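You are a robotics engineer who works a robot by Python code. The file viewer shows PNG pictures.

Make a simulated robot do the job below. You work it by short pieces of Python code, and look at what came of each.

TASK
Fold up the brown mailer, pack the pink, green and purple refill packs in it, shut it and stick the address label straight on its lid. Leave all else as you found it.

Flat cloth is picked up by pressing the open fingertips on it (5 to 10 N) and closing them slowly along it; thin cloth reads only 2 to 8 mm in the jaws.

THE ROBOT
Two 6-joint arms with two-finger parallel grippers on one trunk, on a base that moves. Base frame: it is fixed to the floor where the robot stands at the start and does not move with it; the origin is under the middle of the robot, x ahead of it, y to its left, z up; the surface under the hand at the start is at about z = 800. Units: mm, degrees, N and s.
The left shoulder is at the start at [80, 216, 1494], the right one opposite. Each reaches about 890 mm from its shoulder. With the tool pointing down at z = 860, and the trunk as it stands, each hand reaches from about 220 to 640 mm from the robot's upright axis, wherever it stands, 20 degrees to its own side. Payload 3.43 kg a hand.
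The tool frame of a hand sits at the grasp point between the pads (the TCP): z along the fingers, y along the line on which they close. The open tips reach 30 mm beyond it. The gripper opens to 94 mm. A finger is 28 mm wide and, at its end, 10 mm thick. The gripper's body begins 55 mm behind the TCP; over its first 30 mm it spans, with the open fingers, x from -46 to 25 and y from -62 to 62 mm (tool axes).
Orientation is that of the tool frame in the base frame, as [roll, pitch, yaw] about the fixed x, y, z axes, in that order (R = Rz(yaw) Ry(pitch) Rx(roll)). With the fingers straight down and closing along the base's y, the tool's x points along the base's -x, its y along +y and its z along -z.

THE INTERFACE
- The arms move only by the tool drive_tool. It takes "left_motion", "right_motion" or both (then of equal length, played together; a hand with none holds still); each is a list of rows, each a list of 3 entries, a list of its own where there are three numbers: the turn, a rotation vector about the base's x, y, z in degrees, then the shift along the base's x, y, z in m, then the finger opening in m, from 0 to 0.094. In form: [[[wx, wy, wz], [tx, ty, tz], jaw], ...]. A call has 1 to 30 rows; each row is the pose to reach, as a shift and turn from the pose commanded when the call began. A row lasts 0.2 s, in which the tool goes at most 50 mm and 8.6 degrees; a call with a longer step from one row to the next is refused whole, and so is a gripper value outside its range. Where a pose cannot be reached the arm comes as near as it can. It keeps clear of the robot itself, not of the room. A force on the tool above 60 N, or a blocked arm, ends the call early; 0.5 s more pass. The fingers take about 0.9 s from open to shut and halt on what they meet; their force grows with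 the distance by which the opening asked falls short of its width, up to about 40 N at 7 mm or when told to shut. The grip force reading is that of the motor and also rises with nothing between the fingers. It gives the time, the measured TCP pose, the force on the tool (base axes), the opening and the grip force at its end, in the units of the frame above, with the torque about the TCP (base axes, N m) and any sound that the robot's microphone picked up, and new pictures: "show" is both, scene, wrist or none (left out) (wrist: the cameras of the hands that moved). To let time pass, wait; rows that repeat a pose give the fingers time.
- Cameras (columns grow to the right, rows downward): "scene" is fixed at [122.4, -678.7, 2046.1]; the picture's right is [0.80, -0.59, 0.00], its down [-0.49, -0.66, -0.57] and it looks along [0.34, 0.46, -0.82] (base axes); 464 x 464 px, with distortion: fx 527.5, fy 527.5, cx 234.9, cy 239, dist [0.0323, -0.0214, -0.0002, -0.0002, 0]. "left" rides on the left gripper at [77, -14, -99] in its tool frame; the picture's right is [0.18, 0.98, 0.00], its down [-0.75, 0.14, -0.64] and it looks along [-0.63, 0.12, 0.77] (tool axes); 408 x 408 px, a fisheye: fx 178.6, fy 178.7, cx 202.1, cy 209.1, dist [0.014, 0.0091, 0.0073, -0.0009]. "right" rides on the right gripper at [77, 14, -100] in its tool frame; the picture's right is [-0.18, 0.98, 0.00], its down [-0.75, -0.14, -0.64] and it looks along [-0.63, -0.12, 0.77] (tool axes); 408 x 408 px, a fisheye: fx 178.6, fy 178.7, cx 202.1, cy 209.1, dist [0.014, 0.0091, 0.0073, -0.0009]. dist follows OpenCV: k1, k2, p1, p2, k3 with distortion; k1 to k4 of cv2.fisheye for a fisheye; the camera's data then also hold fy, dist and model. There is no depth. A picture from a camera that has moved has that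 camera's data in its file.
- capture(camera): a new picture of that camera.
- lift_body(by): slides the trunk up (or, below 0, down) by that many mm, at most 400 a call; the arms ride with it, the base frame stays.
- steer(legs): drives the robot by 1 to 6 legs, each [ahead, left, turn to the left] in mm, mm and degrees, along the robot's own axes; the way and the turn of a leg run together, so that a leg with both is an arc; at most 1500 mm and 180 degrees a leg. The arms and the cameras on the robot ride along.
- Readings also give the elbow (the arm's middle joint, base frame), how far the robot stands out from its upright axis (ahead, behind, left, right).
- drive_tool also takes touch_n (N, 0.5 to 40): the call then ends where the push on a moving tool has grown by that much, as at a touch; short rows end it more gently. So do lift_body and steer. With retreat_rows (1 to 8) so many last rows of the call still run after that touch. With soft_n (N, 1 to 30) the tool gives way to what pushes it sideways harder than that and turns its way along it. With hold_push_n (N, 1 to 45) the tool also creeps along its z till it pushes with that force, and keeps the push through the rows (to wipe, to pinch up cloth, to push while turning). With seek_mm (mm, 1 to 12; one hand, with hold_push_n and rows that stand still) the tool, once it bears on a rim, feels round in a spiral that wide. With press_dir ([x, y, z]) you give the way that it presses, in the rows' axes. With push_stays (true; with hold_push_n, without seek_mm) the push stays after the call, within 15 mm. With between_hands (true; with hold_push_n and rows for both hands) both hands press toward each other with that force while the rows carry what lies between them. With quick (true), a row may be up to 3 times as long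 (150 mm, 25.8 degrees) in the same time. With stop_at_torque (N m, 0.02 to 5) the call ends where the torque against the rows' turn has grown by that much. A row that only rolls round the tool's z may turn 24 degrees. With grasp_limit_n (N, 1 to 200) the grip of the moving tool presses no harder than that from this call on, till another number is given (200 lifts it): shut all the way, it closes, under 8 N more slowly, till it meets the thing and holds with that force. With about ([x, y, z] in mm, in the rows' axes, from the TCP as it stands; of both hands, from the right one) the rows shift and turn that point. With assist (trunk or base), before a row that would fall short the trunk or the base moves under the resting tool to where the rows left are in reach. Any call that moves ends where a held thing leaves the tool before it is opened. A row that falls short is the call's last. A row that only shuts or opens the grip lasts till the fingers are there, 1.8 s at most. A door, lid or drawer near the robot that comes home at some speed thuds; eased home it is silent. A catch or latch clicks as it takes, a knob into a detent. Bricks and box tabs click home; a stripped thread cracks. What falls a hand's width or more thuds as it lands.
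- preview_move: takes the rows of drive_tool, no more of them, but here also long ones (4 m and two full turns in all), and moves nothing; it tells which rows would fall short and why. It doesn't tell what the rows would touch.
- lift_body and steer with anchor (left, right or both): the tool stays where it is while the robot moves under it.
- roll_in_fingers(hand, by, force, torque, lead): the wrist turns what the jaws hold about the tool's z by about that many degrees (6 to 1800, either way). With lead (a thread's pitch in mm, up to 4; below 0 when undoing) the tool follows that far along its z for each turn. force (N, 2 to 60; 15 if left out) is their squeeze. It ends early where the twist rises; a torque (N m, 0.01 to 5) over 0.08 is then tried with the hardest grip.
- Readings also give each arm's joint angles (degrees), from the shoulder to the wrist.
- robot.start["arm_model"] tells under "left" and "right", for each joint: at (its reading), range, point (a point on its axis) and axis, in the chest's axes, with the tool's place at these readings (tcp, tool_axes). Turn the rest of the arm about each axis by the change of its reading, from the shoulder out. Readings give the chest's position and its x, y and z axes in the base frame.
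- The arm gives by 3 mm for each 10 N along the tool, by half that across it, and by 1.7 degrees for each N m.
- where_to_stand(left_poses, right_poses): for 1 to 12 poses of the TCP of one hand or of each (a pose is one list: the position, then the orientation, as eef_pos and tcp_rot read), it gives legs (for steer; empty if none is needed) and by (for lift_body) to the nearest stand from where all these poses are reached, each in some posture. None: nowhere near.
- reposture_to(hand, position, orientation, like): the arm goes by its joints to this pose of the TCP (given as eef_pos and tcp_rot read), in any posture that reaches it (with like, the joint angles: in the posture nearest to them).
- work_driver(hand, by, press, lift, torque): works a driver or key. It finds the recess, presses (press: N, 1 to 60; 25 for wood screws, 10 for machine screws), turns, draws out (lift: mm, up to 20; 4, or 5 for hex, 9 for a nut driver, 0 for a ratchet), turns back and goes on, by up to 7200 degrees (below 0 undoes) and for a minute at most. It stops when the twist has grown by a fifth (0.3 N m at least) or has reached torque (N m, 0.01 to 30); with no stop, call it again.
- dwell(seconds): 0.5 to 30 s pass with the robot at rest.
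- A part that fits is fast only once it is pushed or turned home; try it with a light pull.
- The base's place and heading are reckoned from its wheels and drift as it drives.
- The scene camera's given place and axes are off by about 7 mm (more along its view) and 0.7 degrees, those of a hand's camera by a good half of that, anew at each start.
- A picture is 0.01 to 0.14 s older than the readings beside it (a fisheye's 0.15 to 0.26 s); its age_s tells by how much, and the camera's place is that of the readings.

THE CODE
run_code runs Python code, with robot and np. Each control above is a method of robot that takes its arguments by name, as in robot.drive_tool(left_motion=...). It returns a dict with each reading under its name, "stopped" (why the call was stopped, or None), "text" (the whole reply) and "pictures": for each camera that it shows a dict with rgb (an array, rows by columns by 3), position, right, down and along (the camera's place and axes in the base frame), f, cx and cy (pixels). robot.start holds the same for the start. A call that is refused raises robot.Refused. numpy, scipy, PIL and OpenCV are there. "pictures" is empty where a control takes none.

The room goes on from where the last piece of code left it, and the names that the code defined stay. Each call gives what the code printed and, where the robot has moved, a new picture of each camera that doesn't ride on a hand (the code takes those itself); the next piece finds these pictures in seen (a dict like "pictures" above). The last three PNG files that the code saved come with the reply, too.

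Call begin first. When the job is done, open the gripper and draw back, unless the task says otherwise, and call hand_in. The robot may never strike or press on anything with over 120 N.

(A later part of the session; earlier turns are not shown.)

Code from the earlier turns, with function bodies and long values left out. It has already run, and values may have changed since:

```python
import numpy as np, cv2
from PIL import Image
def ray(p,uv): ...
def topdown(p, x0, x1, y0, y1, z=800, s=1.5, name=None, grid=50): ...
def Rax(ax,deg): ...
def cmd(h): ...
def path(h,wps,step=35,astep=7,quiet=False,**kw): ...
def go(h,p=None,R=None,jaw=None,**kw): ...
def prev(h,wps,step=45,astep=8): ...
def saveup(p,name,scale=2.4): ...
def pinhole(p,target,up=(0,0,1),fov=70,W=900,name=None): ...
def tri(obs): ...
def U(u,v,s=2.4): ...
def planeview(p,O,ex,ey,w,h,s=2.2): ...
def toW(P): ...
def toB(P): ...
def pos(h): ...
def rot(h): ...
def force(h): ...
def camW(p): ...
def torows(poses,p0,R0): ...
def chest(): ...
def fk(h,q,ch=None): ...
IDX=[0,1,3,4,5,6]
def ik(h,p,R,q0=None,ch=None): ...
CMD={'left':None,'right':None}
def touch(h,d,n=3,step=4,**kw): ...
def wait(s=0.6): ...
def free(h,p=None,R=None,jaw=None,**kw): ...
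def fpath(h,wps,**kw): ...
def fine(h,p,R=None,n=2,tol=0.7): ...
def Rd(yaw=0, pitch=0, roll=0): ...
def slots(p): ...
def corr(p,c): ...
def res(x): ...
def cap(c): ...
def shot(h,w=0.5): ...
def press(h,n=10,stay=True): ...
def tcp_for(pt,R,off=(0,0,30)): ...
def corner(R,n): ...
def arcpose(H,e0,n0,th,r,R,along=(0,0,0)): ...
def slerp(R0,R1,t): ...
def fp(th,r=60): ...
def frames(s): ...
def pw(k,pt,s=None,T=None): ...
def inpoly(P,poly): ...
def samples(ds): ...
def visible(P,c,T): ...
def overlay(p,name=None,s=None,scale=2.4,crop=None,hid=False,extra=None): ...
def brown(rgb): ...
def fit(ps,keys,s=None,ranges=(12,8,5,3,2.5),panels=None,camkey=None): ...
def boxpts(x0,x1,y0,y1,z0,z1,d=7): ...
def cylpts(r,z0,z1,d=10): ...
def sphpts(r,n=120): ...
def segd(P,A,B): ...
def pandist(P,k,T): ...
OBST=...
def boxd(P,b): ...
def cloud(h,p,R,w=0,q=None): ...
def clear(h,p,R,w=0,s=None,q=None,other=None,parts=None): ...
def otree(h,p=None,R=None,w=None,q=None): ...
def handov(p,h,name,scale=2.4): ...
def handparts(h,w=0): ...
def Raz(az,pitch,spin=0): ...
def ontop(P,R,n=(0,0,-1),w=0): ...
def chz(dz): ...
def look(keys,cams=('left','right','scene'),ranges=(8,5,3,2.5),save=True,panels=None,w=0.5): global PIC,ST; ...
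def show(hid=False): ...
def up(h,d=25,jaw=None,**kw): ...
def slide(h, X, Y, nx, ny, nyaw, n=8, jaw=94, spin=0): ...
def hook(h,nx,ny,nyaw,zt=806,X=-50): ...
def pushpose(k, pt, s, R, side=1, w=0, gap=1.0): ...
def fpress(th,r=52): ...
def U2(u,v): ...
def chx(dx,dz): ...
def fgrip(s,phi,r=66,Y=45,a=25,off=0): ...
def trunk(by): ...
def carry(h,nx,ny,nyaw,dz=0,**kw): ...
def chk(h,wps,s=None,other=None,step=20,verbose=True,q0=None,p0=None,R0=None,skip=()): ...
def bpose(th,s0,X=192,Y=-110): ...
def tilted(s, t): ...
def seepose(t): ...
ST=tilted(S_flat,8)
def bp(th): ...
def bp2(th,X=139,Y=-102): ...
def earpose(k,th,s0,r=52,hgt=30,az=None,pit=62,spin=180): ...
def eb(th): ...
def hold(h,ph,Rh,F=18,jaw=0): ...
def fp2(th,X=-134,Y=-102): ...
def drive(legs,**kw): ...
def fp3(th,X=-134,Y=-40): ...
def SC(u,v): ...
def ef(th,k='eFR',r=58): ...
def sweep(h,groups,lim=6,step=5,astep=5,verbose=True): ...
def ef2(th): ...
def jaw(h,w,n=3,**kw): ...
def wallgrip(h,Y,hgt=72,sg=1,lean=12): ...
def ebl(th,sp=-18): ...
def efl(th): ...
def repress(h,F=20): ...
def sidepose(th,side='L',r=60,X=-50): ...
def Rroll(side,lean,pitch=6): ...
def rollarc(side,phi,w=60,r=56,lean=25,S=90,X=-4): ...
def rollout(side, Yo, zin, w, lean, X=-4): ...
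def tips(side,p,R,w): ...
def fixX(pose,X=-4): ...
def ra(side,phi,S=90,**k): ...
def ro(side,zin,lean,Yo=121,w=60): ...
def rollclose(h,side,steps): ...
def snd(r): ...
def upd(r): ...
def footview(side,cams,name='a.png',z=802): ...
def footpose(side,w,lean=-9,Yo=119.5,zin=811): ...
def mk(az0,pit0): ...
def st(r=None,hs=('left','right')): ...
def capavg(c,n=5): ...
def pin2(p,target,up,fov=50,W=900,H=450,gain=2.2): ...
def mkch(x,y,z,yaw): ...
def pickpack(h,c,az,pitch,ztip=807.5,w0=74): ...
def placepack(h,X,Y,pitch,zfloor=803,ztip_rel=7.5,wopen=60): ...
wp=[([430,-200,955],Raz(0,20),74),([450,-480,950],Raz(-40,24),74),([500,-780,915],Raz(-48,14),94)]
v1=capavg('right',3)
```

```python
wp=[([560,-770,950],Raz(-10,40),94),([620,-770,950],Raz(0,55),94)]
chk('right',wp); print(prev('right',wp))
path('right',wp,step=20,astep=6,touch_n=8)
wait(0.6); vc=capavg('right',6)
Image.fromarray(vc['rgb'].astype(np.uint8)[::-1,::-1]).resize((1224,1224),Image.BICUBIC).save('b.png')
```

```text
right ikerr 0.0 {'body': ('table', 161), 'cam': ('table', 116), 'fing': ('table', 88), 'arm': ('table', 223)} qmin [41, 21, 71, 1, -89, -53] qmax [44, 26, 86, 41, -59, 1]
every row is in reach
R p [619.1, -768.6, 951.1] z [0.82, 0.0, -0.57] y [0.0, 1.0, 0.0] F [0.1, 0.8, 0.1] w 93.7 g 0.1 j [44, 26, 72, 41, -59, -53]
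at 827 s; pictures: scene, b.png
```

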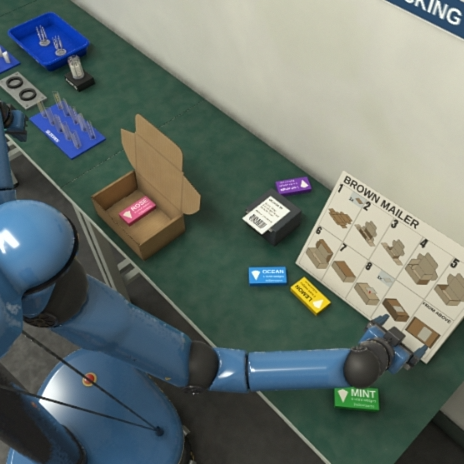

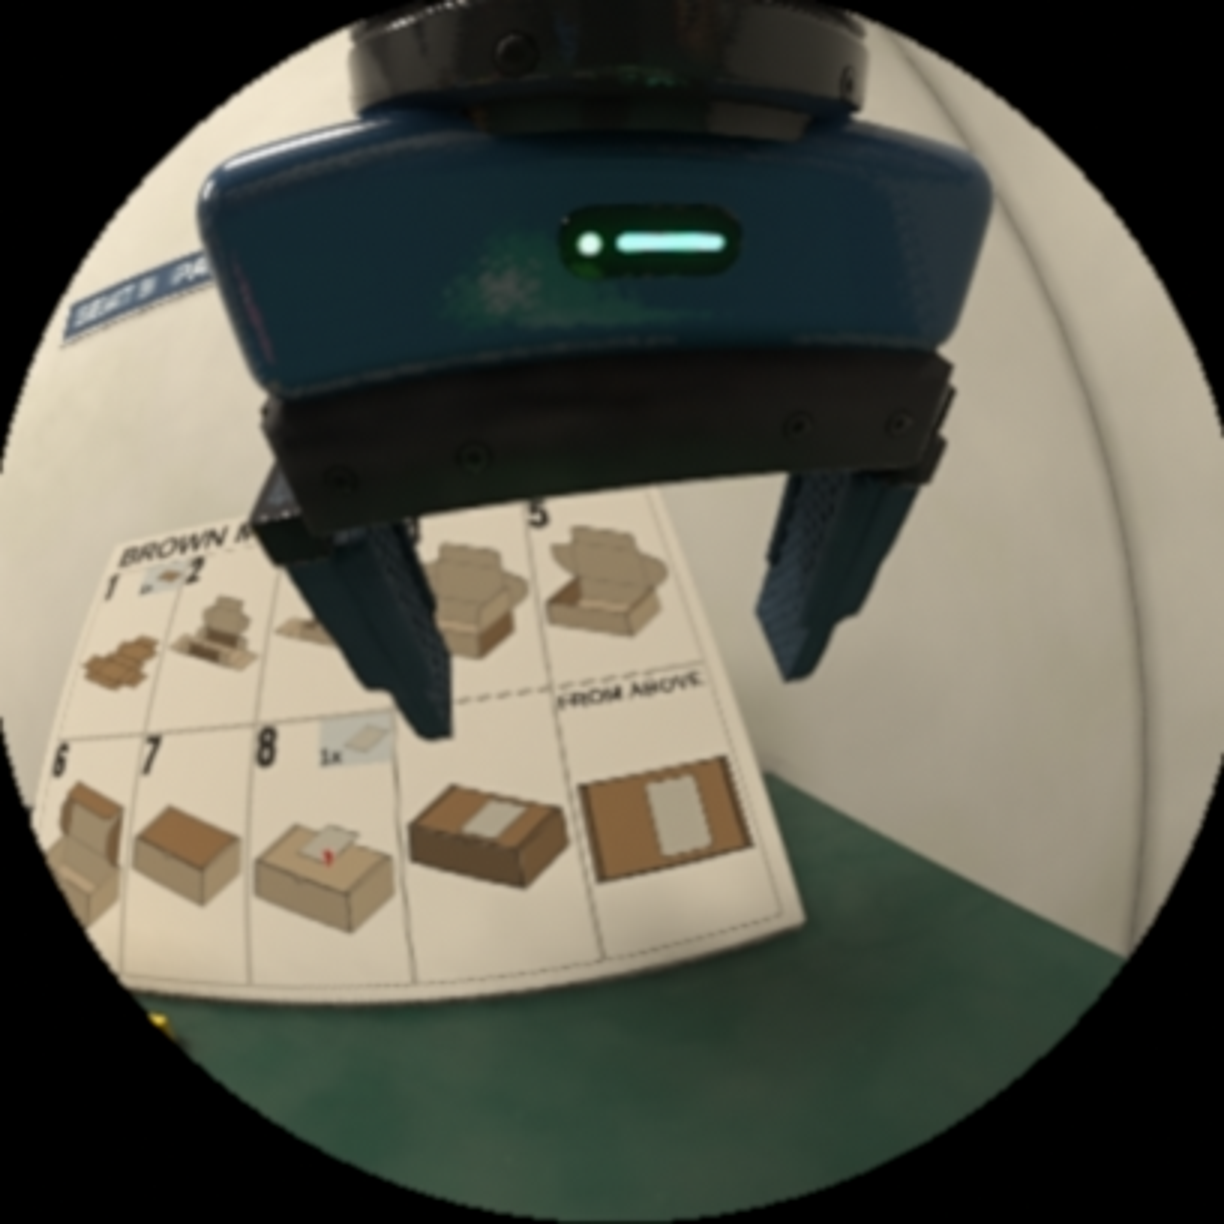

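```python
path('right',[([560,-770,950],Raz(-10,40),74),([495,-772,900],Raz(-49,12),74)],step=20,astep=6)
pickpack('right',(495.2,-774.6),-49,10)
go('right',pos('right')+[0,0,60],None,0,step=12)
wp=[([470,-650,940],Raz(-49,20),0),([460,-420,950],Raz(-30,24),0),([430,-200,955],Raz(0,20),0),([440,-40,950],Raz(0,13),0)]
print(prev('right',wp))
path('right',wp,step=30,astep=6)
look(('x','y','yaw','lid'),cams=('right',))
im=pin2(vc,vc['position']+ray(vc,np.array([[407-665/3,407-820/3]]))[0]*200,np.array([0,0,1.]),40,900,700,1.3)
Image.fromarray(im).save('a.png')
```

```text
R p [493.1, -771.0, 901.9] z [0.14, -0.16, -0.98] y [0.75, 0.66, 0.0] F [0.3, 0.3, -0.3] w 73.9 g 0.0 j [40, 25, 80, -2, -92, 8]
R p [491.7, -770.5, 879.2] z [0.11, -0.14, -0.98] y [0.76, 0.66, -0.01] F [-0.5, 0.2, 0.0] w 73.9 g 0.2 j [40, 25, 75, -2, -90, 8]
R p [491.5, -771.4, 835.8] z [0.12, -0.14, -0.98] y [0.75, 0.66, -0.0] F [0.4, 0.2, -0.9] w 73.9 g 0.0 j [40, 25, 67, -2, -82, 9]
R p [491.9, -769.0, 836.1] z [0.12, -0.14, -0.98] y [0.75, 0.66, -0.0] F [-1.4, -0.8, 0.2] w 48.6 g 15.8 j [40, 25, 67, -2, -82, 9]
R p [491.9, -768.3, 896.1] z [0.12, -0.14, -0.98] y [0.75, 0.66, -0.0] F [0.3, -0.3, 0.8] w 48.6 g 15.0 j [40, 25, 78, -2, -93, 9]
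every row is in reach
R p [441.1, -40.9, 949.5] z [0.23, 0.0, -0.97] y [-0.0, 1.0, 0.0] F [0.6, 0.6, -0.4] w 48.6 g 15.6 j [-50, 24, 90, -10, -104, 47]
{'x': 444.7, 'y': -7.4, 'yaw': -0.6, 'lid': -6.2} n 714 med 0.28
at 844 s; pictures: scene, b.png, c.png, a.png
```

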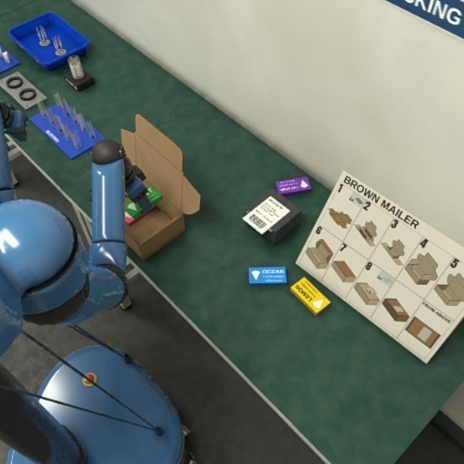

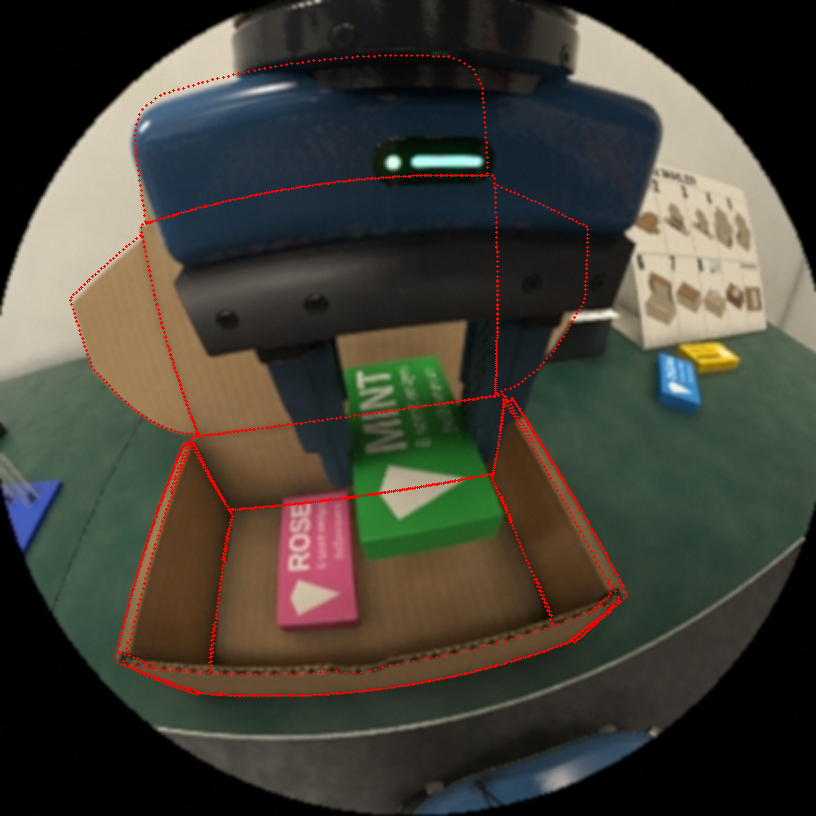

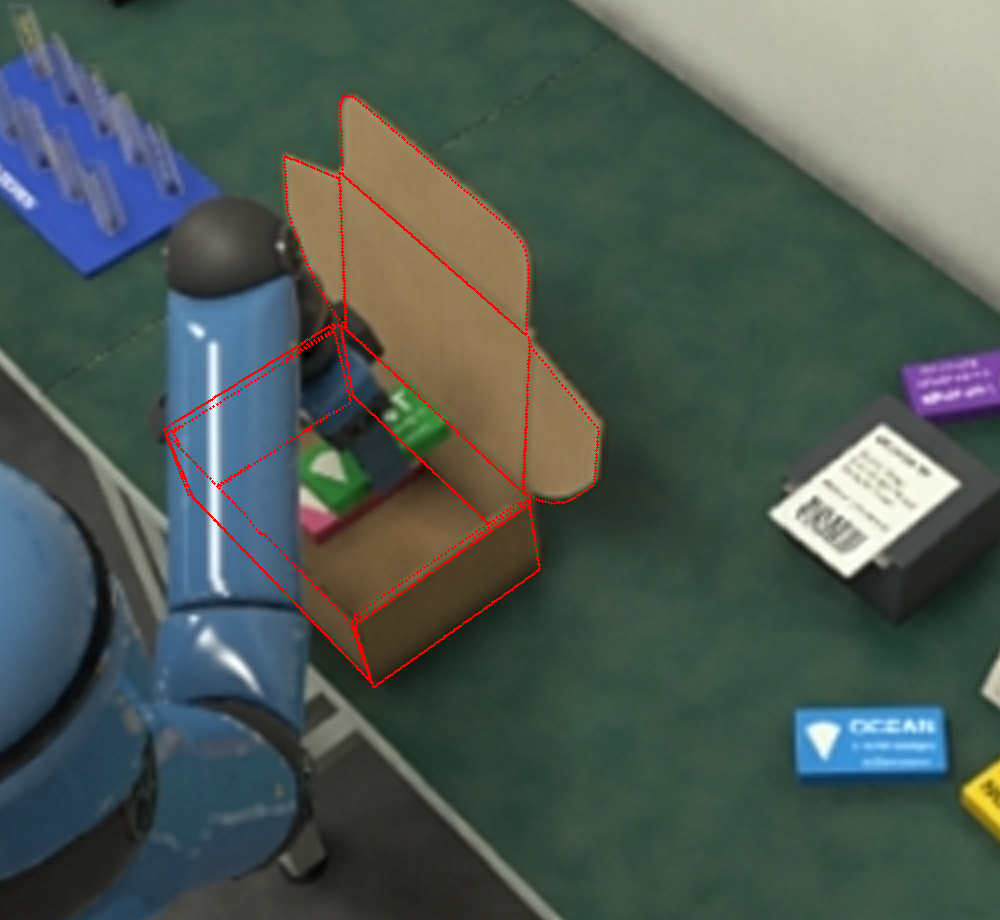

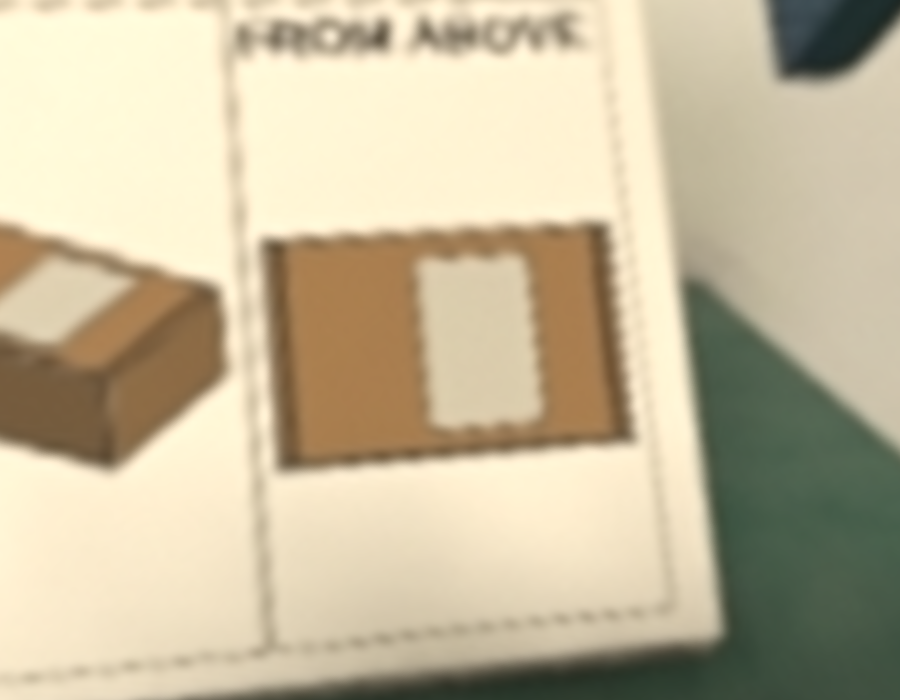

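```python
if placepack('right',12,-36,10):
    r=jaw('right',57,4); st(hs=('right',))
    up('right',108,touch_n=6)
look(('x','y','yaw','lid'),cams=('right',))
for cx,cy,cz,yw in ((30,-250,1280,35),(60,-250,1280,35),(60,-280,1250,40),(100,-250,1280,30)):
    ch=mkch(cx,cy,cz,yw); print((cx,cy,cz,yw),np.round(ch[1]@[80,-216,0]+ch[0]))
    for nm,P,R in (('pur',[861,-224,837],Raz(-32,12)),('purup',[850,-224,950],Raz(-32,15)),('box',[452,-7,860],Raz(0,12)),('boxup',[445,-7,950],Raz(0,15))):
        q,e=ik('right',np.array(P,float),R,q0=[-20,50,0,40,0,-90,30],ch=ch); print('  ',nm,np.round(q[IDX]),round(e,1),np.round(fk('right',q,ch)[2][[3,5]]).tolist())
```

```text
{'body': ('rR', 18), 'cam': ('F', 34), 'fing': ('base', 7)}
R p [449.8, -43.4, 944.7] z [0.17, -0.0, -0.99] y [0.01, 1.0, -0.0] F [-0.9, 0.1, -1.1] w 48.6 g 15.2 j [-48, 26, 86, -8, -105, 46]
R p [451.0, -42.8, 851.1] z [0.17, -0.0, -0.99] y [0.01, 1.0, -0.0] F [0.3, 0.1, -0.5] w 48.6 g 15.2 j [-48, 24, 72, -8, -90, 48]
R p [449.8, -41.8, 840.4] z [0.17, -0.0, -0.98] y [0.01, 1.0, -0.0] F [0.7, -0.4, 0.7] w 48.6 g 15.2 j [-48, 24, 70, -8, -88, 49]
  NOTE: stopped in row 9 (right hand): the force on the tool changed by as much as was asked; the commanded pose now lies on the row's line, as far along as the tool got
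dz 0.4
R p [450.0, -41.8, 840.1] z [0.17, -0.0, -0.99] y [0.01, 1.0, 0.0] F [1.0, -0.1, 1.2] w 56.3 g 0.1 j [-48, 24, 70, -7, -88, 49]
R p [451.8, -43.5, 948.0] z [0.17, -0.0, -0.99] y [0.01, 1.0, 0.0] F [0.3, -0.1, -0.1] w 56.3 g 0.1 j [-48, 26, 86, -7, -106, 46]
{'x': 447.1, 'y': -7.9, 'yaw': -0.3, 'lid': -5.0} n 748 med 0.58
(30, -250, 1280, 35) [ 219. -381. 1280.]
   pur [ 18.  55.  29.  -9. -77.  50.] 0.0 [[525.0, -290.0, 1105.0], [825.0, -201.0, 1038.0]]
   purup [ 17.  50.  59. -12. -99.  47.] 0.0 [[508.0, -290.0, 1077.0], [805.0, -196.0, 1148.0]]
   box [ -28.   14.  105.  -12. -113.   58.] 0.0 [[275.0, -270.0, 938.0], [409.0, -7.0, 1061.0]]
   boxup [ -31.   14.  118.  -17. -115.   55.] 34.0 [[270.0, -268.0, 938.0], [376.0, -31.0, 1124.0]]
(60, -250, 1280, 35) [ 249. -381. 1280.]
   pur [ 18.  45.  49.  -9. -86.  49.] 0.0 [[520.0, -297.0, 1052.0], [825.0, -201.0, 1038.0]]
   purup [  17.   45.   70.  -12. -105.   46.] 0.0 [[516.0, -292.0, 1049.0], [805.0, -196.0, 1148.0]]
   box [ -32.   12.  108.  -12. -115.   61.] 0.0 [[294.0, -277.0, 934.0], [409.0, -7.0, 1061.0]]
   boxup [ -35.   12.  121.  -18. -115.   58.] 38.2 [[287.0, -278.0, 933.0], [376.0, -36.0, 1121.0]]
(60, -280, 1250, 40) [ 260. -394. 1250.]
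   pur [ 21.  44.  57.  -9. -93.  50.] 0.0 [[523.0, -304.0, 1015.0], [825.0, -201.0, 1038.0]]
   purup [  20.   46.   74.  -13. -110.   47.] 0.0 [[528.0, -297.0, 1024.0], [805.0, -196.0, 1148.0]]
   box [ -29.   13.  111.  -13. -115.   62.] 13.6 [[302.0, -283.0, 906.0], [404.0, -17.0, 1052.0]]
   boxup [ -32.   13.  123.  -20. -115.   59.] 51.6 [[296.0, -279.0, 906.0], [371.0, -45.0, 1110.0]]
(100, -250, 1280, 30) [ 277. -397. 1280.]
   pur [ 10.  40.  58.  -9. -91.  51.] 0.0 [[524.0, -309.0, 1027.0], [825.0, -201.0, 1038.0]]
   purup [   9.   41.   77.  -13. -108.   48.] 0.0 [[526.0, -302.0, 1032.0], [805.0, -196.0, 1148.0]]
   box [ -41.   13.  107.  -13. -115.   65.] 0.7 [[314.0, -286.0, 935.0], [409.0, -8.0, 1060.0]]
   boxup [ -44.   12.  120.  -19. -115.   62.] 40.3 [[307.0, -288.0, 934.0], [377.0, -38.0, 1120.0]]
at 858 s; pictures: scene, a.png, b.png, c.png
```

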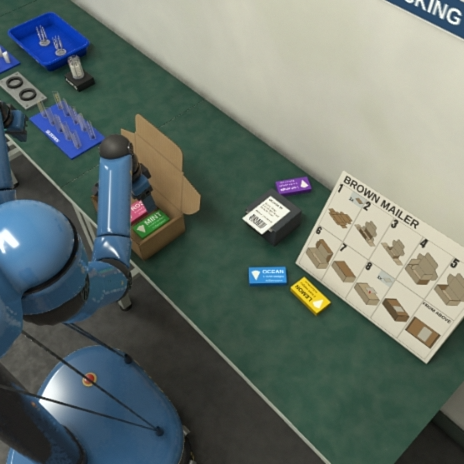

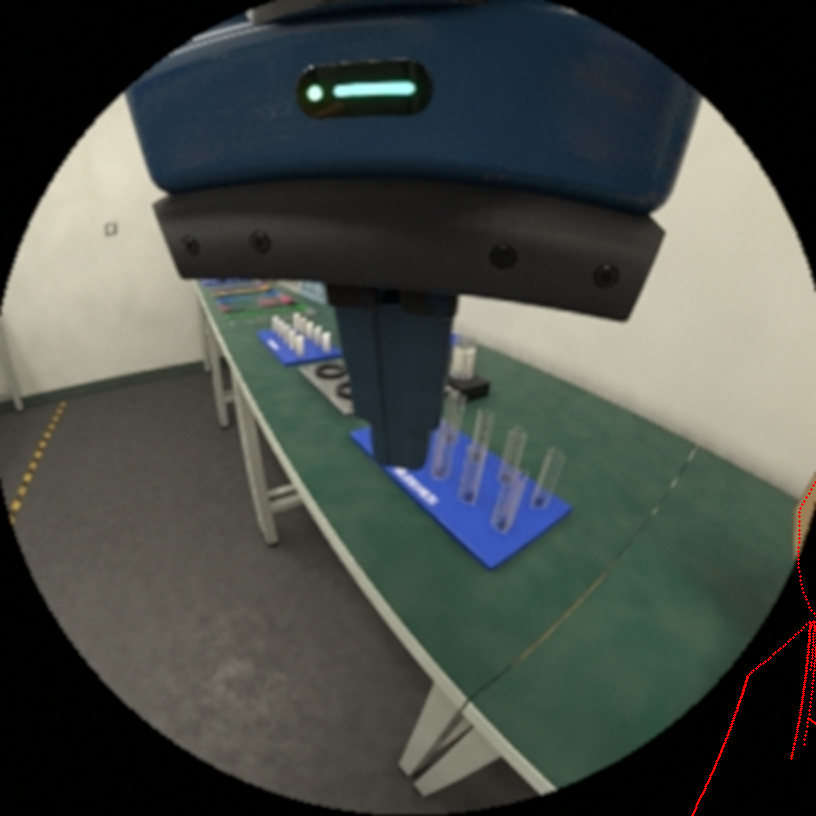

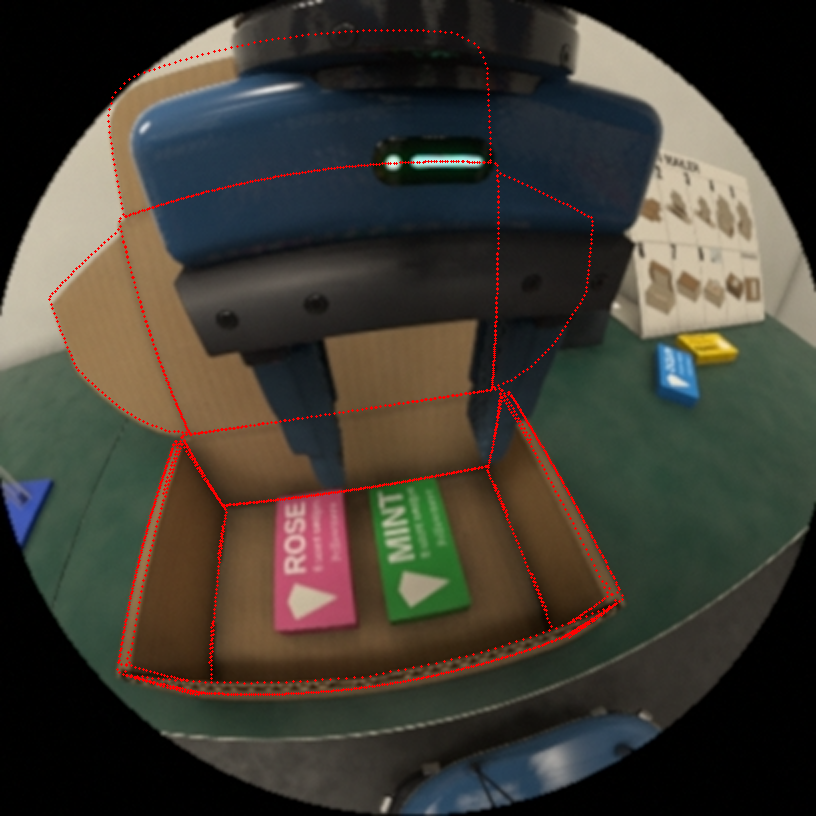

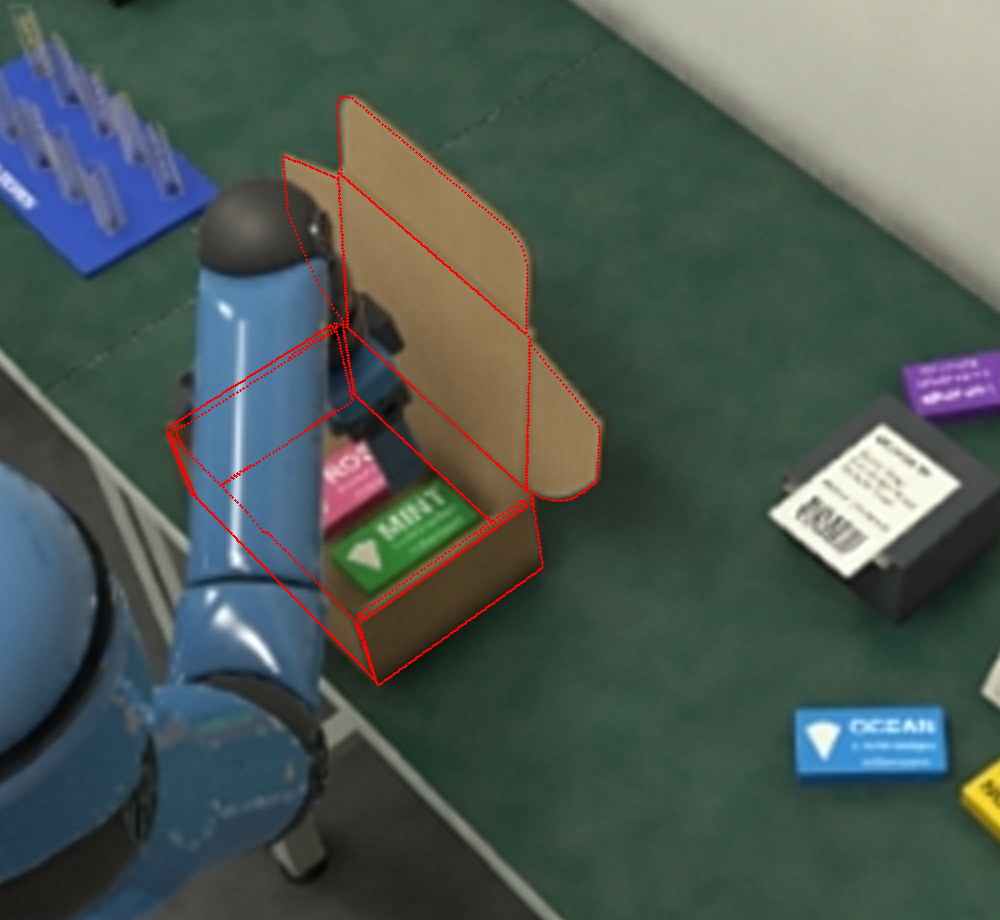

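```python
wp=[([420,-200,975],Raz(0,24),74),([380,-530,1030],Raz(-40,40),74)]
CMD['right']=None; chk('right',wp); print(prev('right',wp))
path('right',wp,step=35,astep=6)
drive([[60,-50,0],[0,0,35]])
r=upd(robot.lift_body(by=-80)); CMD['left']=CMD['right']=None; st(); print(chest())
OBST['card']=(665,800,-850,-420,800,1065); OBST['wall']=(928,1200,-2000,2000,0,2000)
wp=[([620,-290,990],Raz(-10,30),94),([780,-240,985],Raz(-25,22),94),([830,-205,940],Raz(-32,18),94)]
chk('right',wp); print(prev('right',wp))
```

```text
right ikerr 0.0 {'body': ('lid', 61), 'cam': ('F', 143), 'fing': ('rR', 42), 'arm': ('T', 117)} qmin [-47, -17, 91, -23, -108, 24] qmax [9, 23, 146, -9, -93, 45]
every row is in reach
R p [378.6, -528.7, 1028.7] z [0.49, -0.41, -0.76] y [0.64, 0.77, -0.0] F [-0.6, 0.5, 0.2] w 73.5 g 0.1 j [9, -17, 146, -20, -93, 24]
L p [5.6, 368.1, 1007.1] z [0.07, 0.42, -0.91] y [-0.99, 0.16, 0.0] F [1.0, -0.4, 0.1] w 0.0 g 28.8 j [55, 1, 130, 4, -106, -8]
R p [559.7, -294.9, 1028.1] z [0.64, -0.05, -0.76] y [0.07, 1.0, -0.0] F [-0.6, 0.4, -0.9] w 73.5 g 0.0 j [9, -17, 146, -20, -93, 24]
chest [  60. -250. 1373.] [80.0, -40.3, 43.4]
L p [5.2, 368.9, 926.8] z [0.07, 0.42, -0.91] y [-0.99, 0.16, 0.0] F [0.1, -0.3, 0.1] w 0.0 g 29.2 j [55, 1, 129, 4, -106, -8]
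R p [559.4, -295.4, 949.3] z [0.64, -0.05, -0.76] y [0.07, 1.0, -0.0] F [-0.6, -0.2, -0.3] w 73.5 g 0.1 j [9, -18, 146, -20, -92, 24]
(array([  58.95820395, -250.42130538, 1294.7       ]), array([[ 0.80963436, -0.58688113,  0.        ],
       [ 0.58688113,  0.80963436,  0.        ],
       [ 0.        ,  0.        ,  1.        ]]))
right ikerr 2.4 {'body': ('WR', 45), 'cam': ('WR', 39), 'fing': ('disp', 29), 'arm': ('WR', 61)} qmin [10, -11, 74, -19, -115, 21] qmax [16, 40, 144, -15, -99, 49]
right hand would fall short: row 3 (row 3: joint 5 at its end (1 is at the shoulder); short by 31.0 mm and 3.0 degrees; another posture of the arm reaches the last pose; with assist the robot looks for a place from which the rows are in reach)
at 866 s; pictures: scene
```

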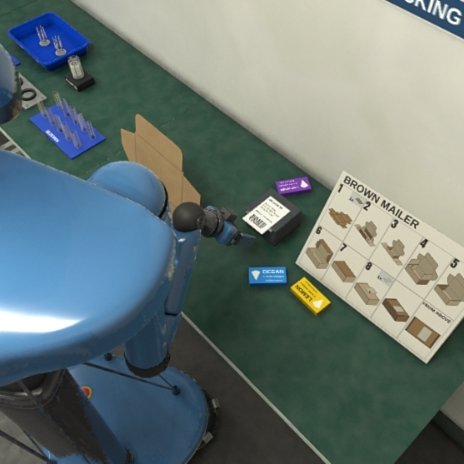

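```python
wp=[([640,-305,985],Raz(-5,38),94),([790,-260,980],Raz(-20,24),94),([840,-215,945],Raz(-32,18),94)]
chk('right',wp); t=prev('right',wp); print(t)
if 'every row' in t:
    path('right',wp,step=25,astep=5)
    wait(0.6); v1=capavg('right',3); v1['rgb']=v1['rgb'].astype(np.uint8)
    topdown(v1,760,960,-320,-130,821,5,'a.png',grid=20)
    Image.fromarray(v1['rgb'][::-1,::-1]).resize((816,816),Image.BICUBIC).save('b.png')
```

```text
right ikerr 0.0 {'body': ('wall', 50), 'cam': ('WR', 56), 'fing': ('disp', 35), 'arm': ('WR', 69)} qmin [11, -14, 73, -18, -109, 15] qmax [18, 41, 145, -14, -95, 48]
every row is in reach
R p [840.0, -213.8, 943.6] z [0.26, -0.17, -0.95] y [0.53, 0.85, -0.0] F [0.4, -0.2, 0.7] w 93.6 g 0.1 j [16, 41, 73, -15, -102, 48]
at 870 s; pictures: scene, a.png, b.png
```

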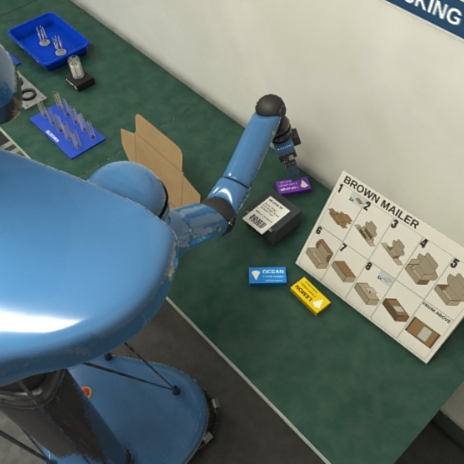

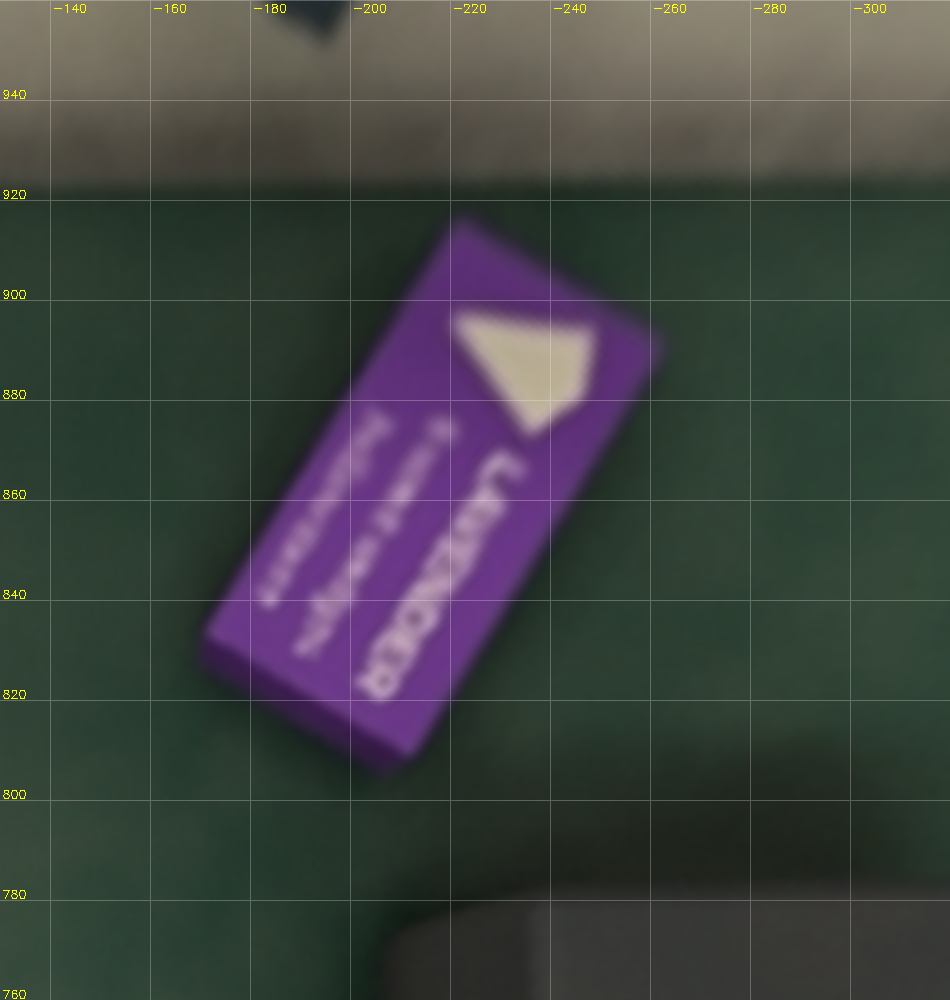

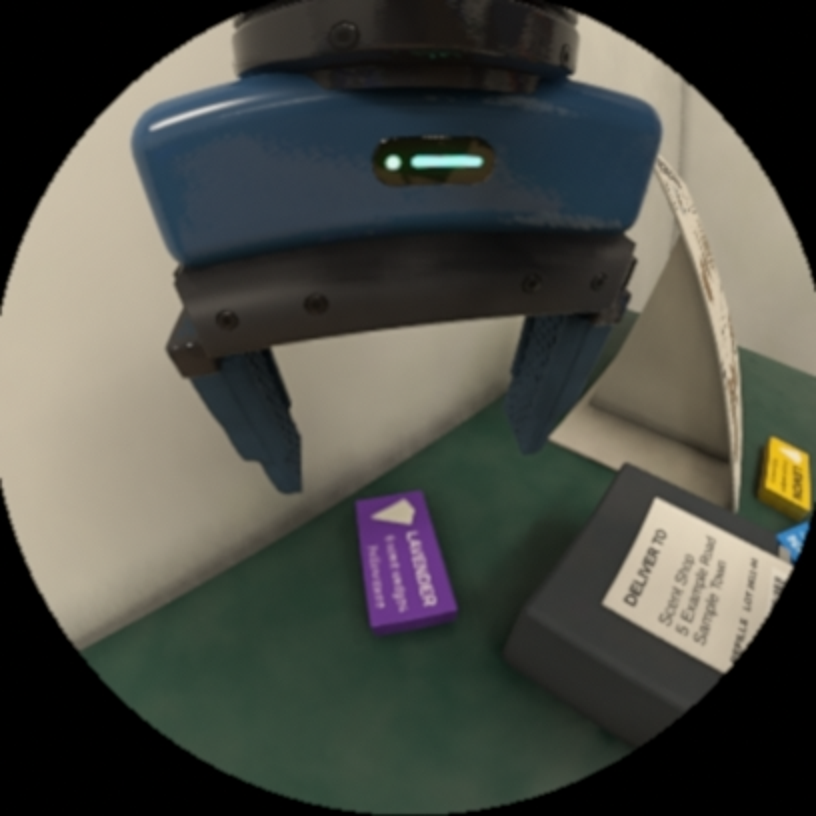

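```python
vdisp1=v1
R=Raz(-31.4,14); P=np.array([862.4,-217,808.5])-R[:,2]*30
print(clear('right',P,R,74)); print(prev('right',[(P+[0,0,45],R,74),(P,R,74)]))
if pickpack('right',(862.4,-217),-31.4,14,ztip=808.5,w0=72):
    go('right',pos('right')+[-4,0,120],None,0,step=12,touch_n=8)
wait(0.5); v1=cap('right'); Image.fromarray(v1['rgb'][::-1,::-1]).resize((816,816),Image.BICUBIC).save('b.png')
```

```text
{'body': ('disp', 7), 'cam': ('disp', 53), 'fing': ('table', 5)}
every row is in reach
R p [856.5, -215.0, 883.6] z [0.21, -0.12, -0.97] y [0.52, 0.86, 0.01] F [-0.6, -0.1, 0.7] w 73.7 g 0.0 j [18, 43, 58, -10, -92, 48]
R p [857.0, -215.1, 838.5] z [0.21, -0.12, -0.97] y [0.52, 0.85, 0.0] F [-0.1, 0.3, 0.0] w 71.7 g 0.1 j [18, 43, 51, -10, -84, 50]
R p [856.2, -214.8, 836.6] z [0.21, -0.12, -0.97] y [0.52, 0.85, 0.0] F [-0.0, 0.5, 0.0] w 48.5 g 14.9 j [18, 43, 50, -11, -84, 50]
R p [853.0, -215.4, 957.8] z [0.21, -0.12, -0.97] y [0.52, 0.85, 0.0] F [0.2, 0.7, -0.4] w 48.5 g 15.0 j [18, 45, 68, -11, -104, 46]
at 882 s; pictures: scene, b.png
```

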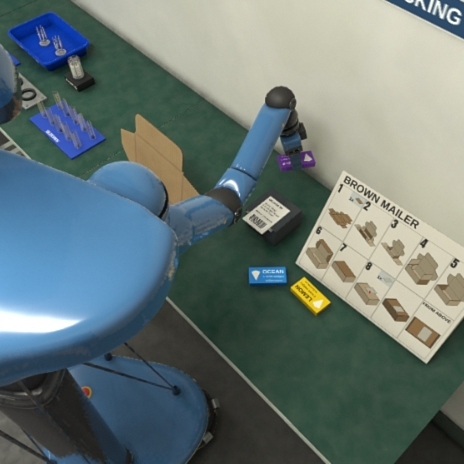

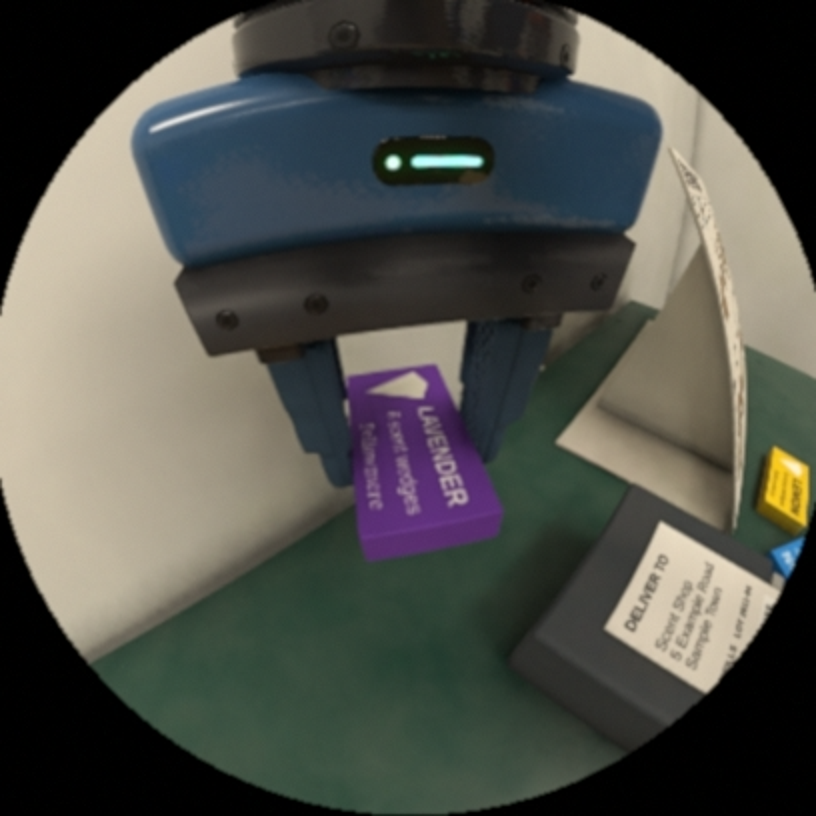

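```python
vdisp2=v1
path('right',[([790,-265,985],Raz(-15,24),0)],step=25,astep=5); wait(0.5); vdisp3=cap('right')
path('right',[([700,-290,985],Raz(-5,32),0)],step=25,astep=5); wait(0.5); vdisp4=cap('right')
wp=[([640,-305,985],Raz(-5,38),0),([560,-305,965],Raz(-5,42),0)]
print(prev('right',wp)); path('right',wp,step=25,astep=5)
r=upd(robot.lift_body(by=80)); CMD['left']=CMD['right']=None
drive([[0,0,-36],[-60,50,0]])
wp=[([410,-350,990],Raz(-15,32),0),([420,-180,970],Raz(0,24),0),([435,-10,955],Raz(0,15),0)]
chk('right',wp); print(prev('right',wp)); print(chest())
Image.fromarray(np.hstack([v['rgb'][::-1,::-1] for v in (vdisp3,vdisp4)])).resize((1632,816),Image.BICUBIC).save('b.png')
```

```text
R p [789.6, -266.1, 985.4] z [0.39, -0.1, -0.91] y [0.26, 0.97, 0.0] F [-0.3, 0.6, -0.6] w 48.5 g 15.1 j [20, 29, 101, -12, -109, 25]
R p [700.9, -291.8, 985.6] z [0.53, -0.05, -0.85] y [0.09, 1.0, 0.0] F [-0.2, 0.5, -0.2] w 48.5 g 14.8 j [20, 12, 126, -11, -107, 14]
right hand would fall short: row 4 (row 4: joint 3 at its end (1 is at the shoulder); short by 17.0 mm and 1.0 degrees; the last pose is in reach with the trunk moved by 50.0 mm; with assist the robot looks for a place from which the rows are in reach)
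R p [576.9, -304.8, 969.5] z [0.65, -0.06, -0.76] y [0.09, 1.0, -0.0] F [0.8, 0.4, -0.6] w 48.5 g 15.1 j [13, -13, 146, -18, -96, 20]
  NOTE: right hand out of reach, approached as far as the arm can: row 7 (row 7: joint 3 at its end (1 is at the shoulder); short by 17.0 mm and 1.0 degrees)
L p [328.9, 324.8, 1007.5] z [0.3, 0.3, -0.91] y [-0.7, 0.72, 0.0] F [0.3, -0.5, 0.1] w 0.0 g 28.8 j [55, 1, 129, 4, -106, -8]
R p [384.8, -556.6, 1046.1] z [0.49, -0.44, -0.76] y [0.67, 0.75, -0.0] F [0.2, -0.6, -1.4] w 48.5 g 14.9 j [12, -13, 147, -18, -96, 20]
chest [   5. -203. 1374.] [14.2, -2.2, 6.7]
right ikerr 0.0 {'body': ('T', 81), 'cam': ('F', 144), 'fing': ('rR', 52), 'arm': ('T', 141)} qmin [-54, -15, 85, -21, -106, 21] qmax [9, 27, 146, -13, -96, 50]
every row is in reach
(array([   5.06118835, -202.88761513, 1373.6       ]), array([[ 0.99996037,  0.01215812,  0.00325316],
       [-0.01215812,  0.99996037, -0.00293717],
       [-0.0033    ,  0.0029    ,  1.        ]]))
at 892 s; pictures: scene, b.png
```

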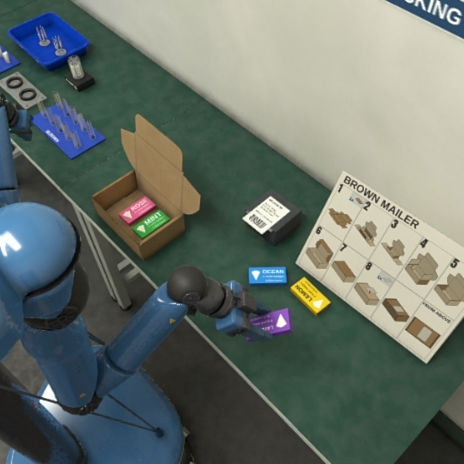

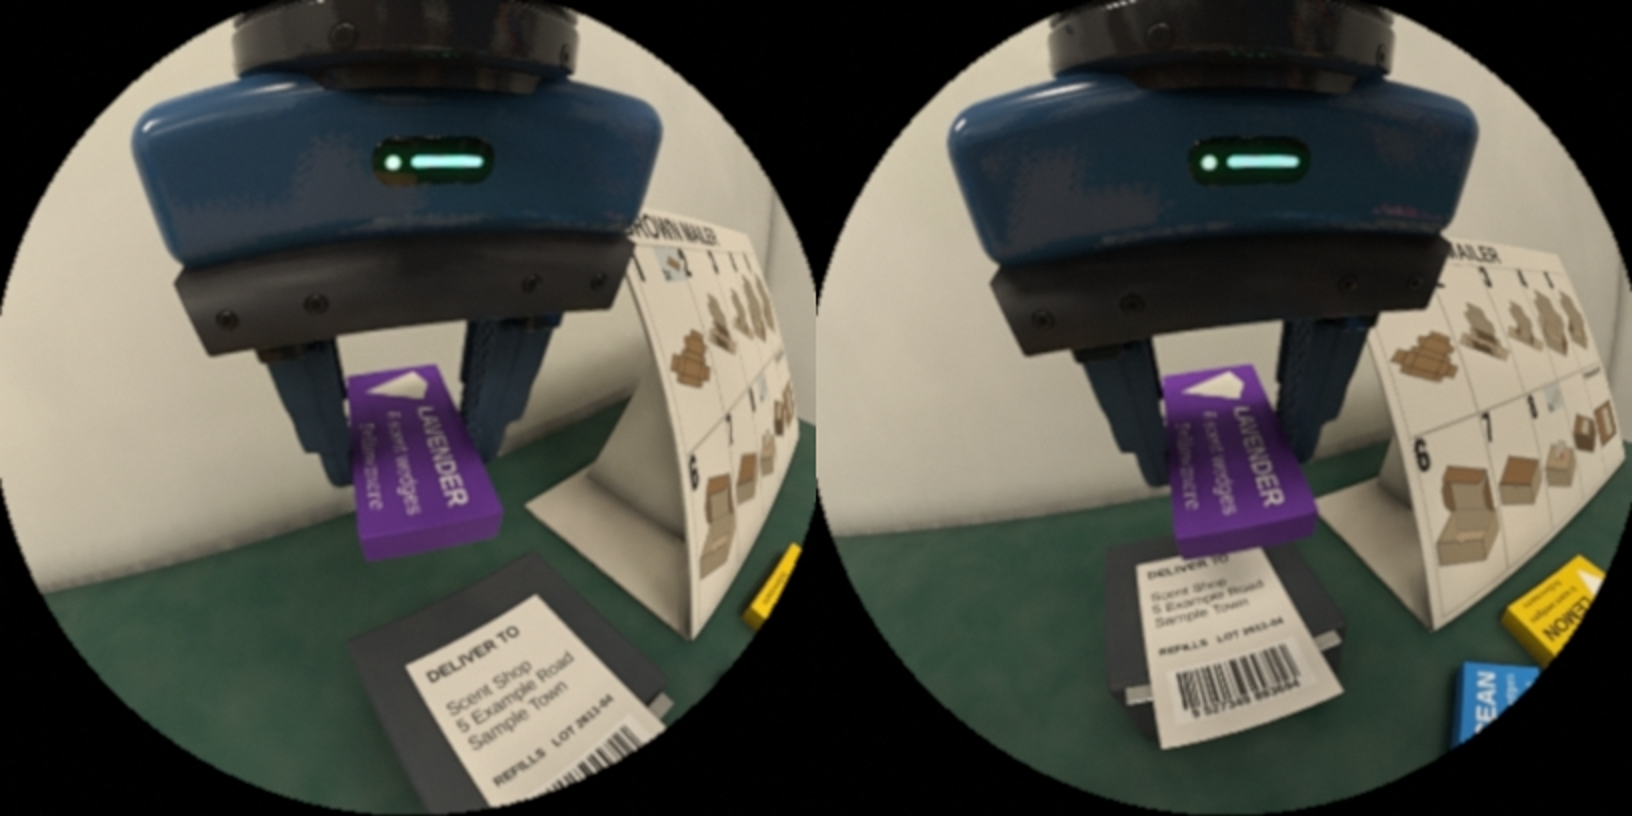

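```python
path('right',wp,step=30,astep=6)
look(('x','y','yaw','lid'),cams=('right',),ranges=(12,8,5,3,2.5))
topdown(PIC['right'],360,540,-130,120,824,4,'a.png',grid=20)
```

```text
R p [435.6, -7.7, 958.3] z [0.26, 0.0, -0.97] y [-0.0, 1.0, 0.0] F [1.0, -0.3, 0.2] w 48.5 g 15.2 j [-54, 27, 85, -12, -103, 50]
{'x': 442.5, 'y': -6.4, 'yaw': -0.3, 'lid': -6.7} n 756 med 0.35
at 897 s; pictures: scene, b.png, c.png, a.png
```

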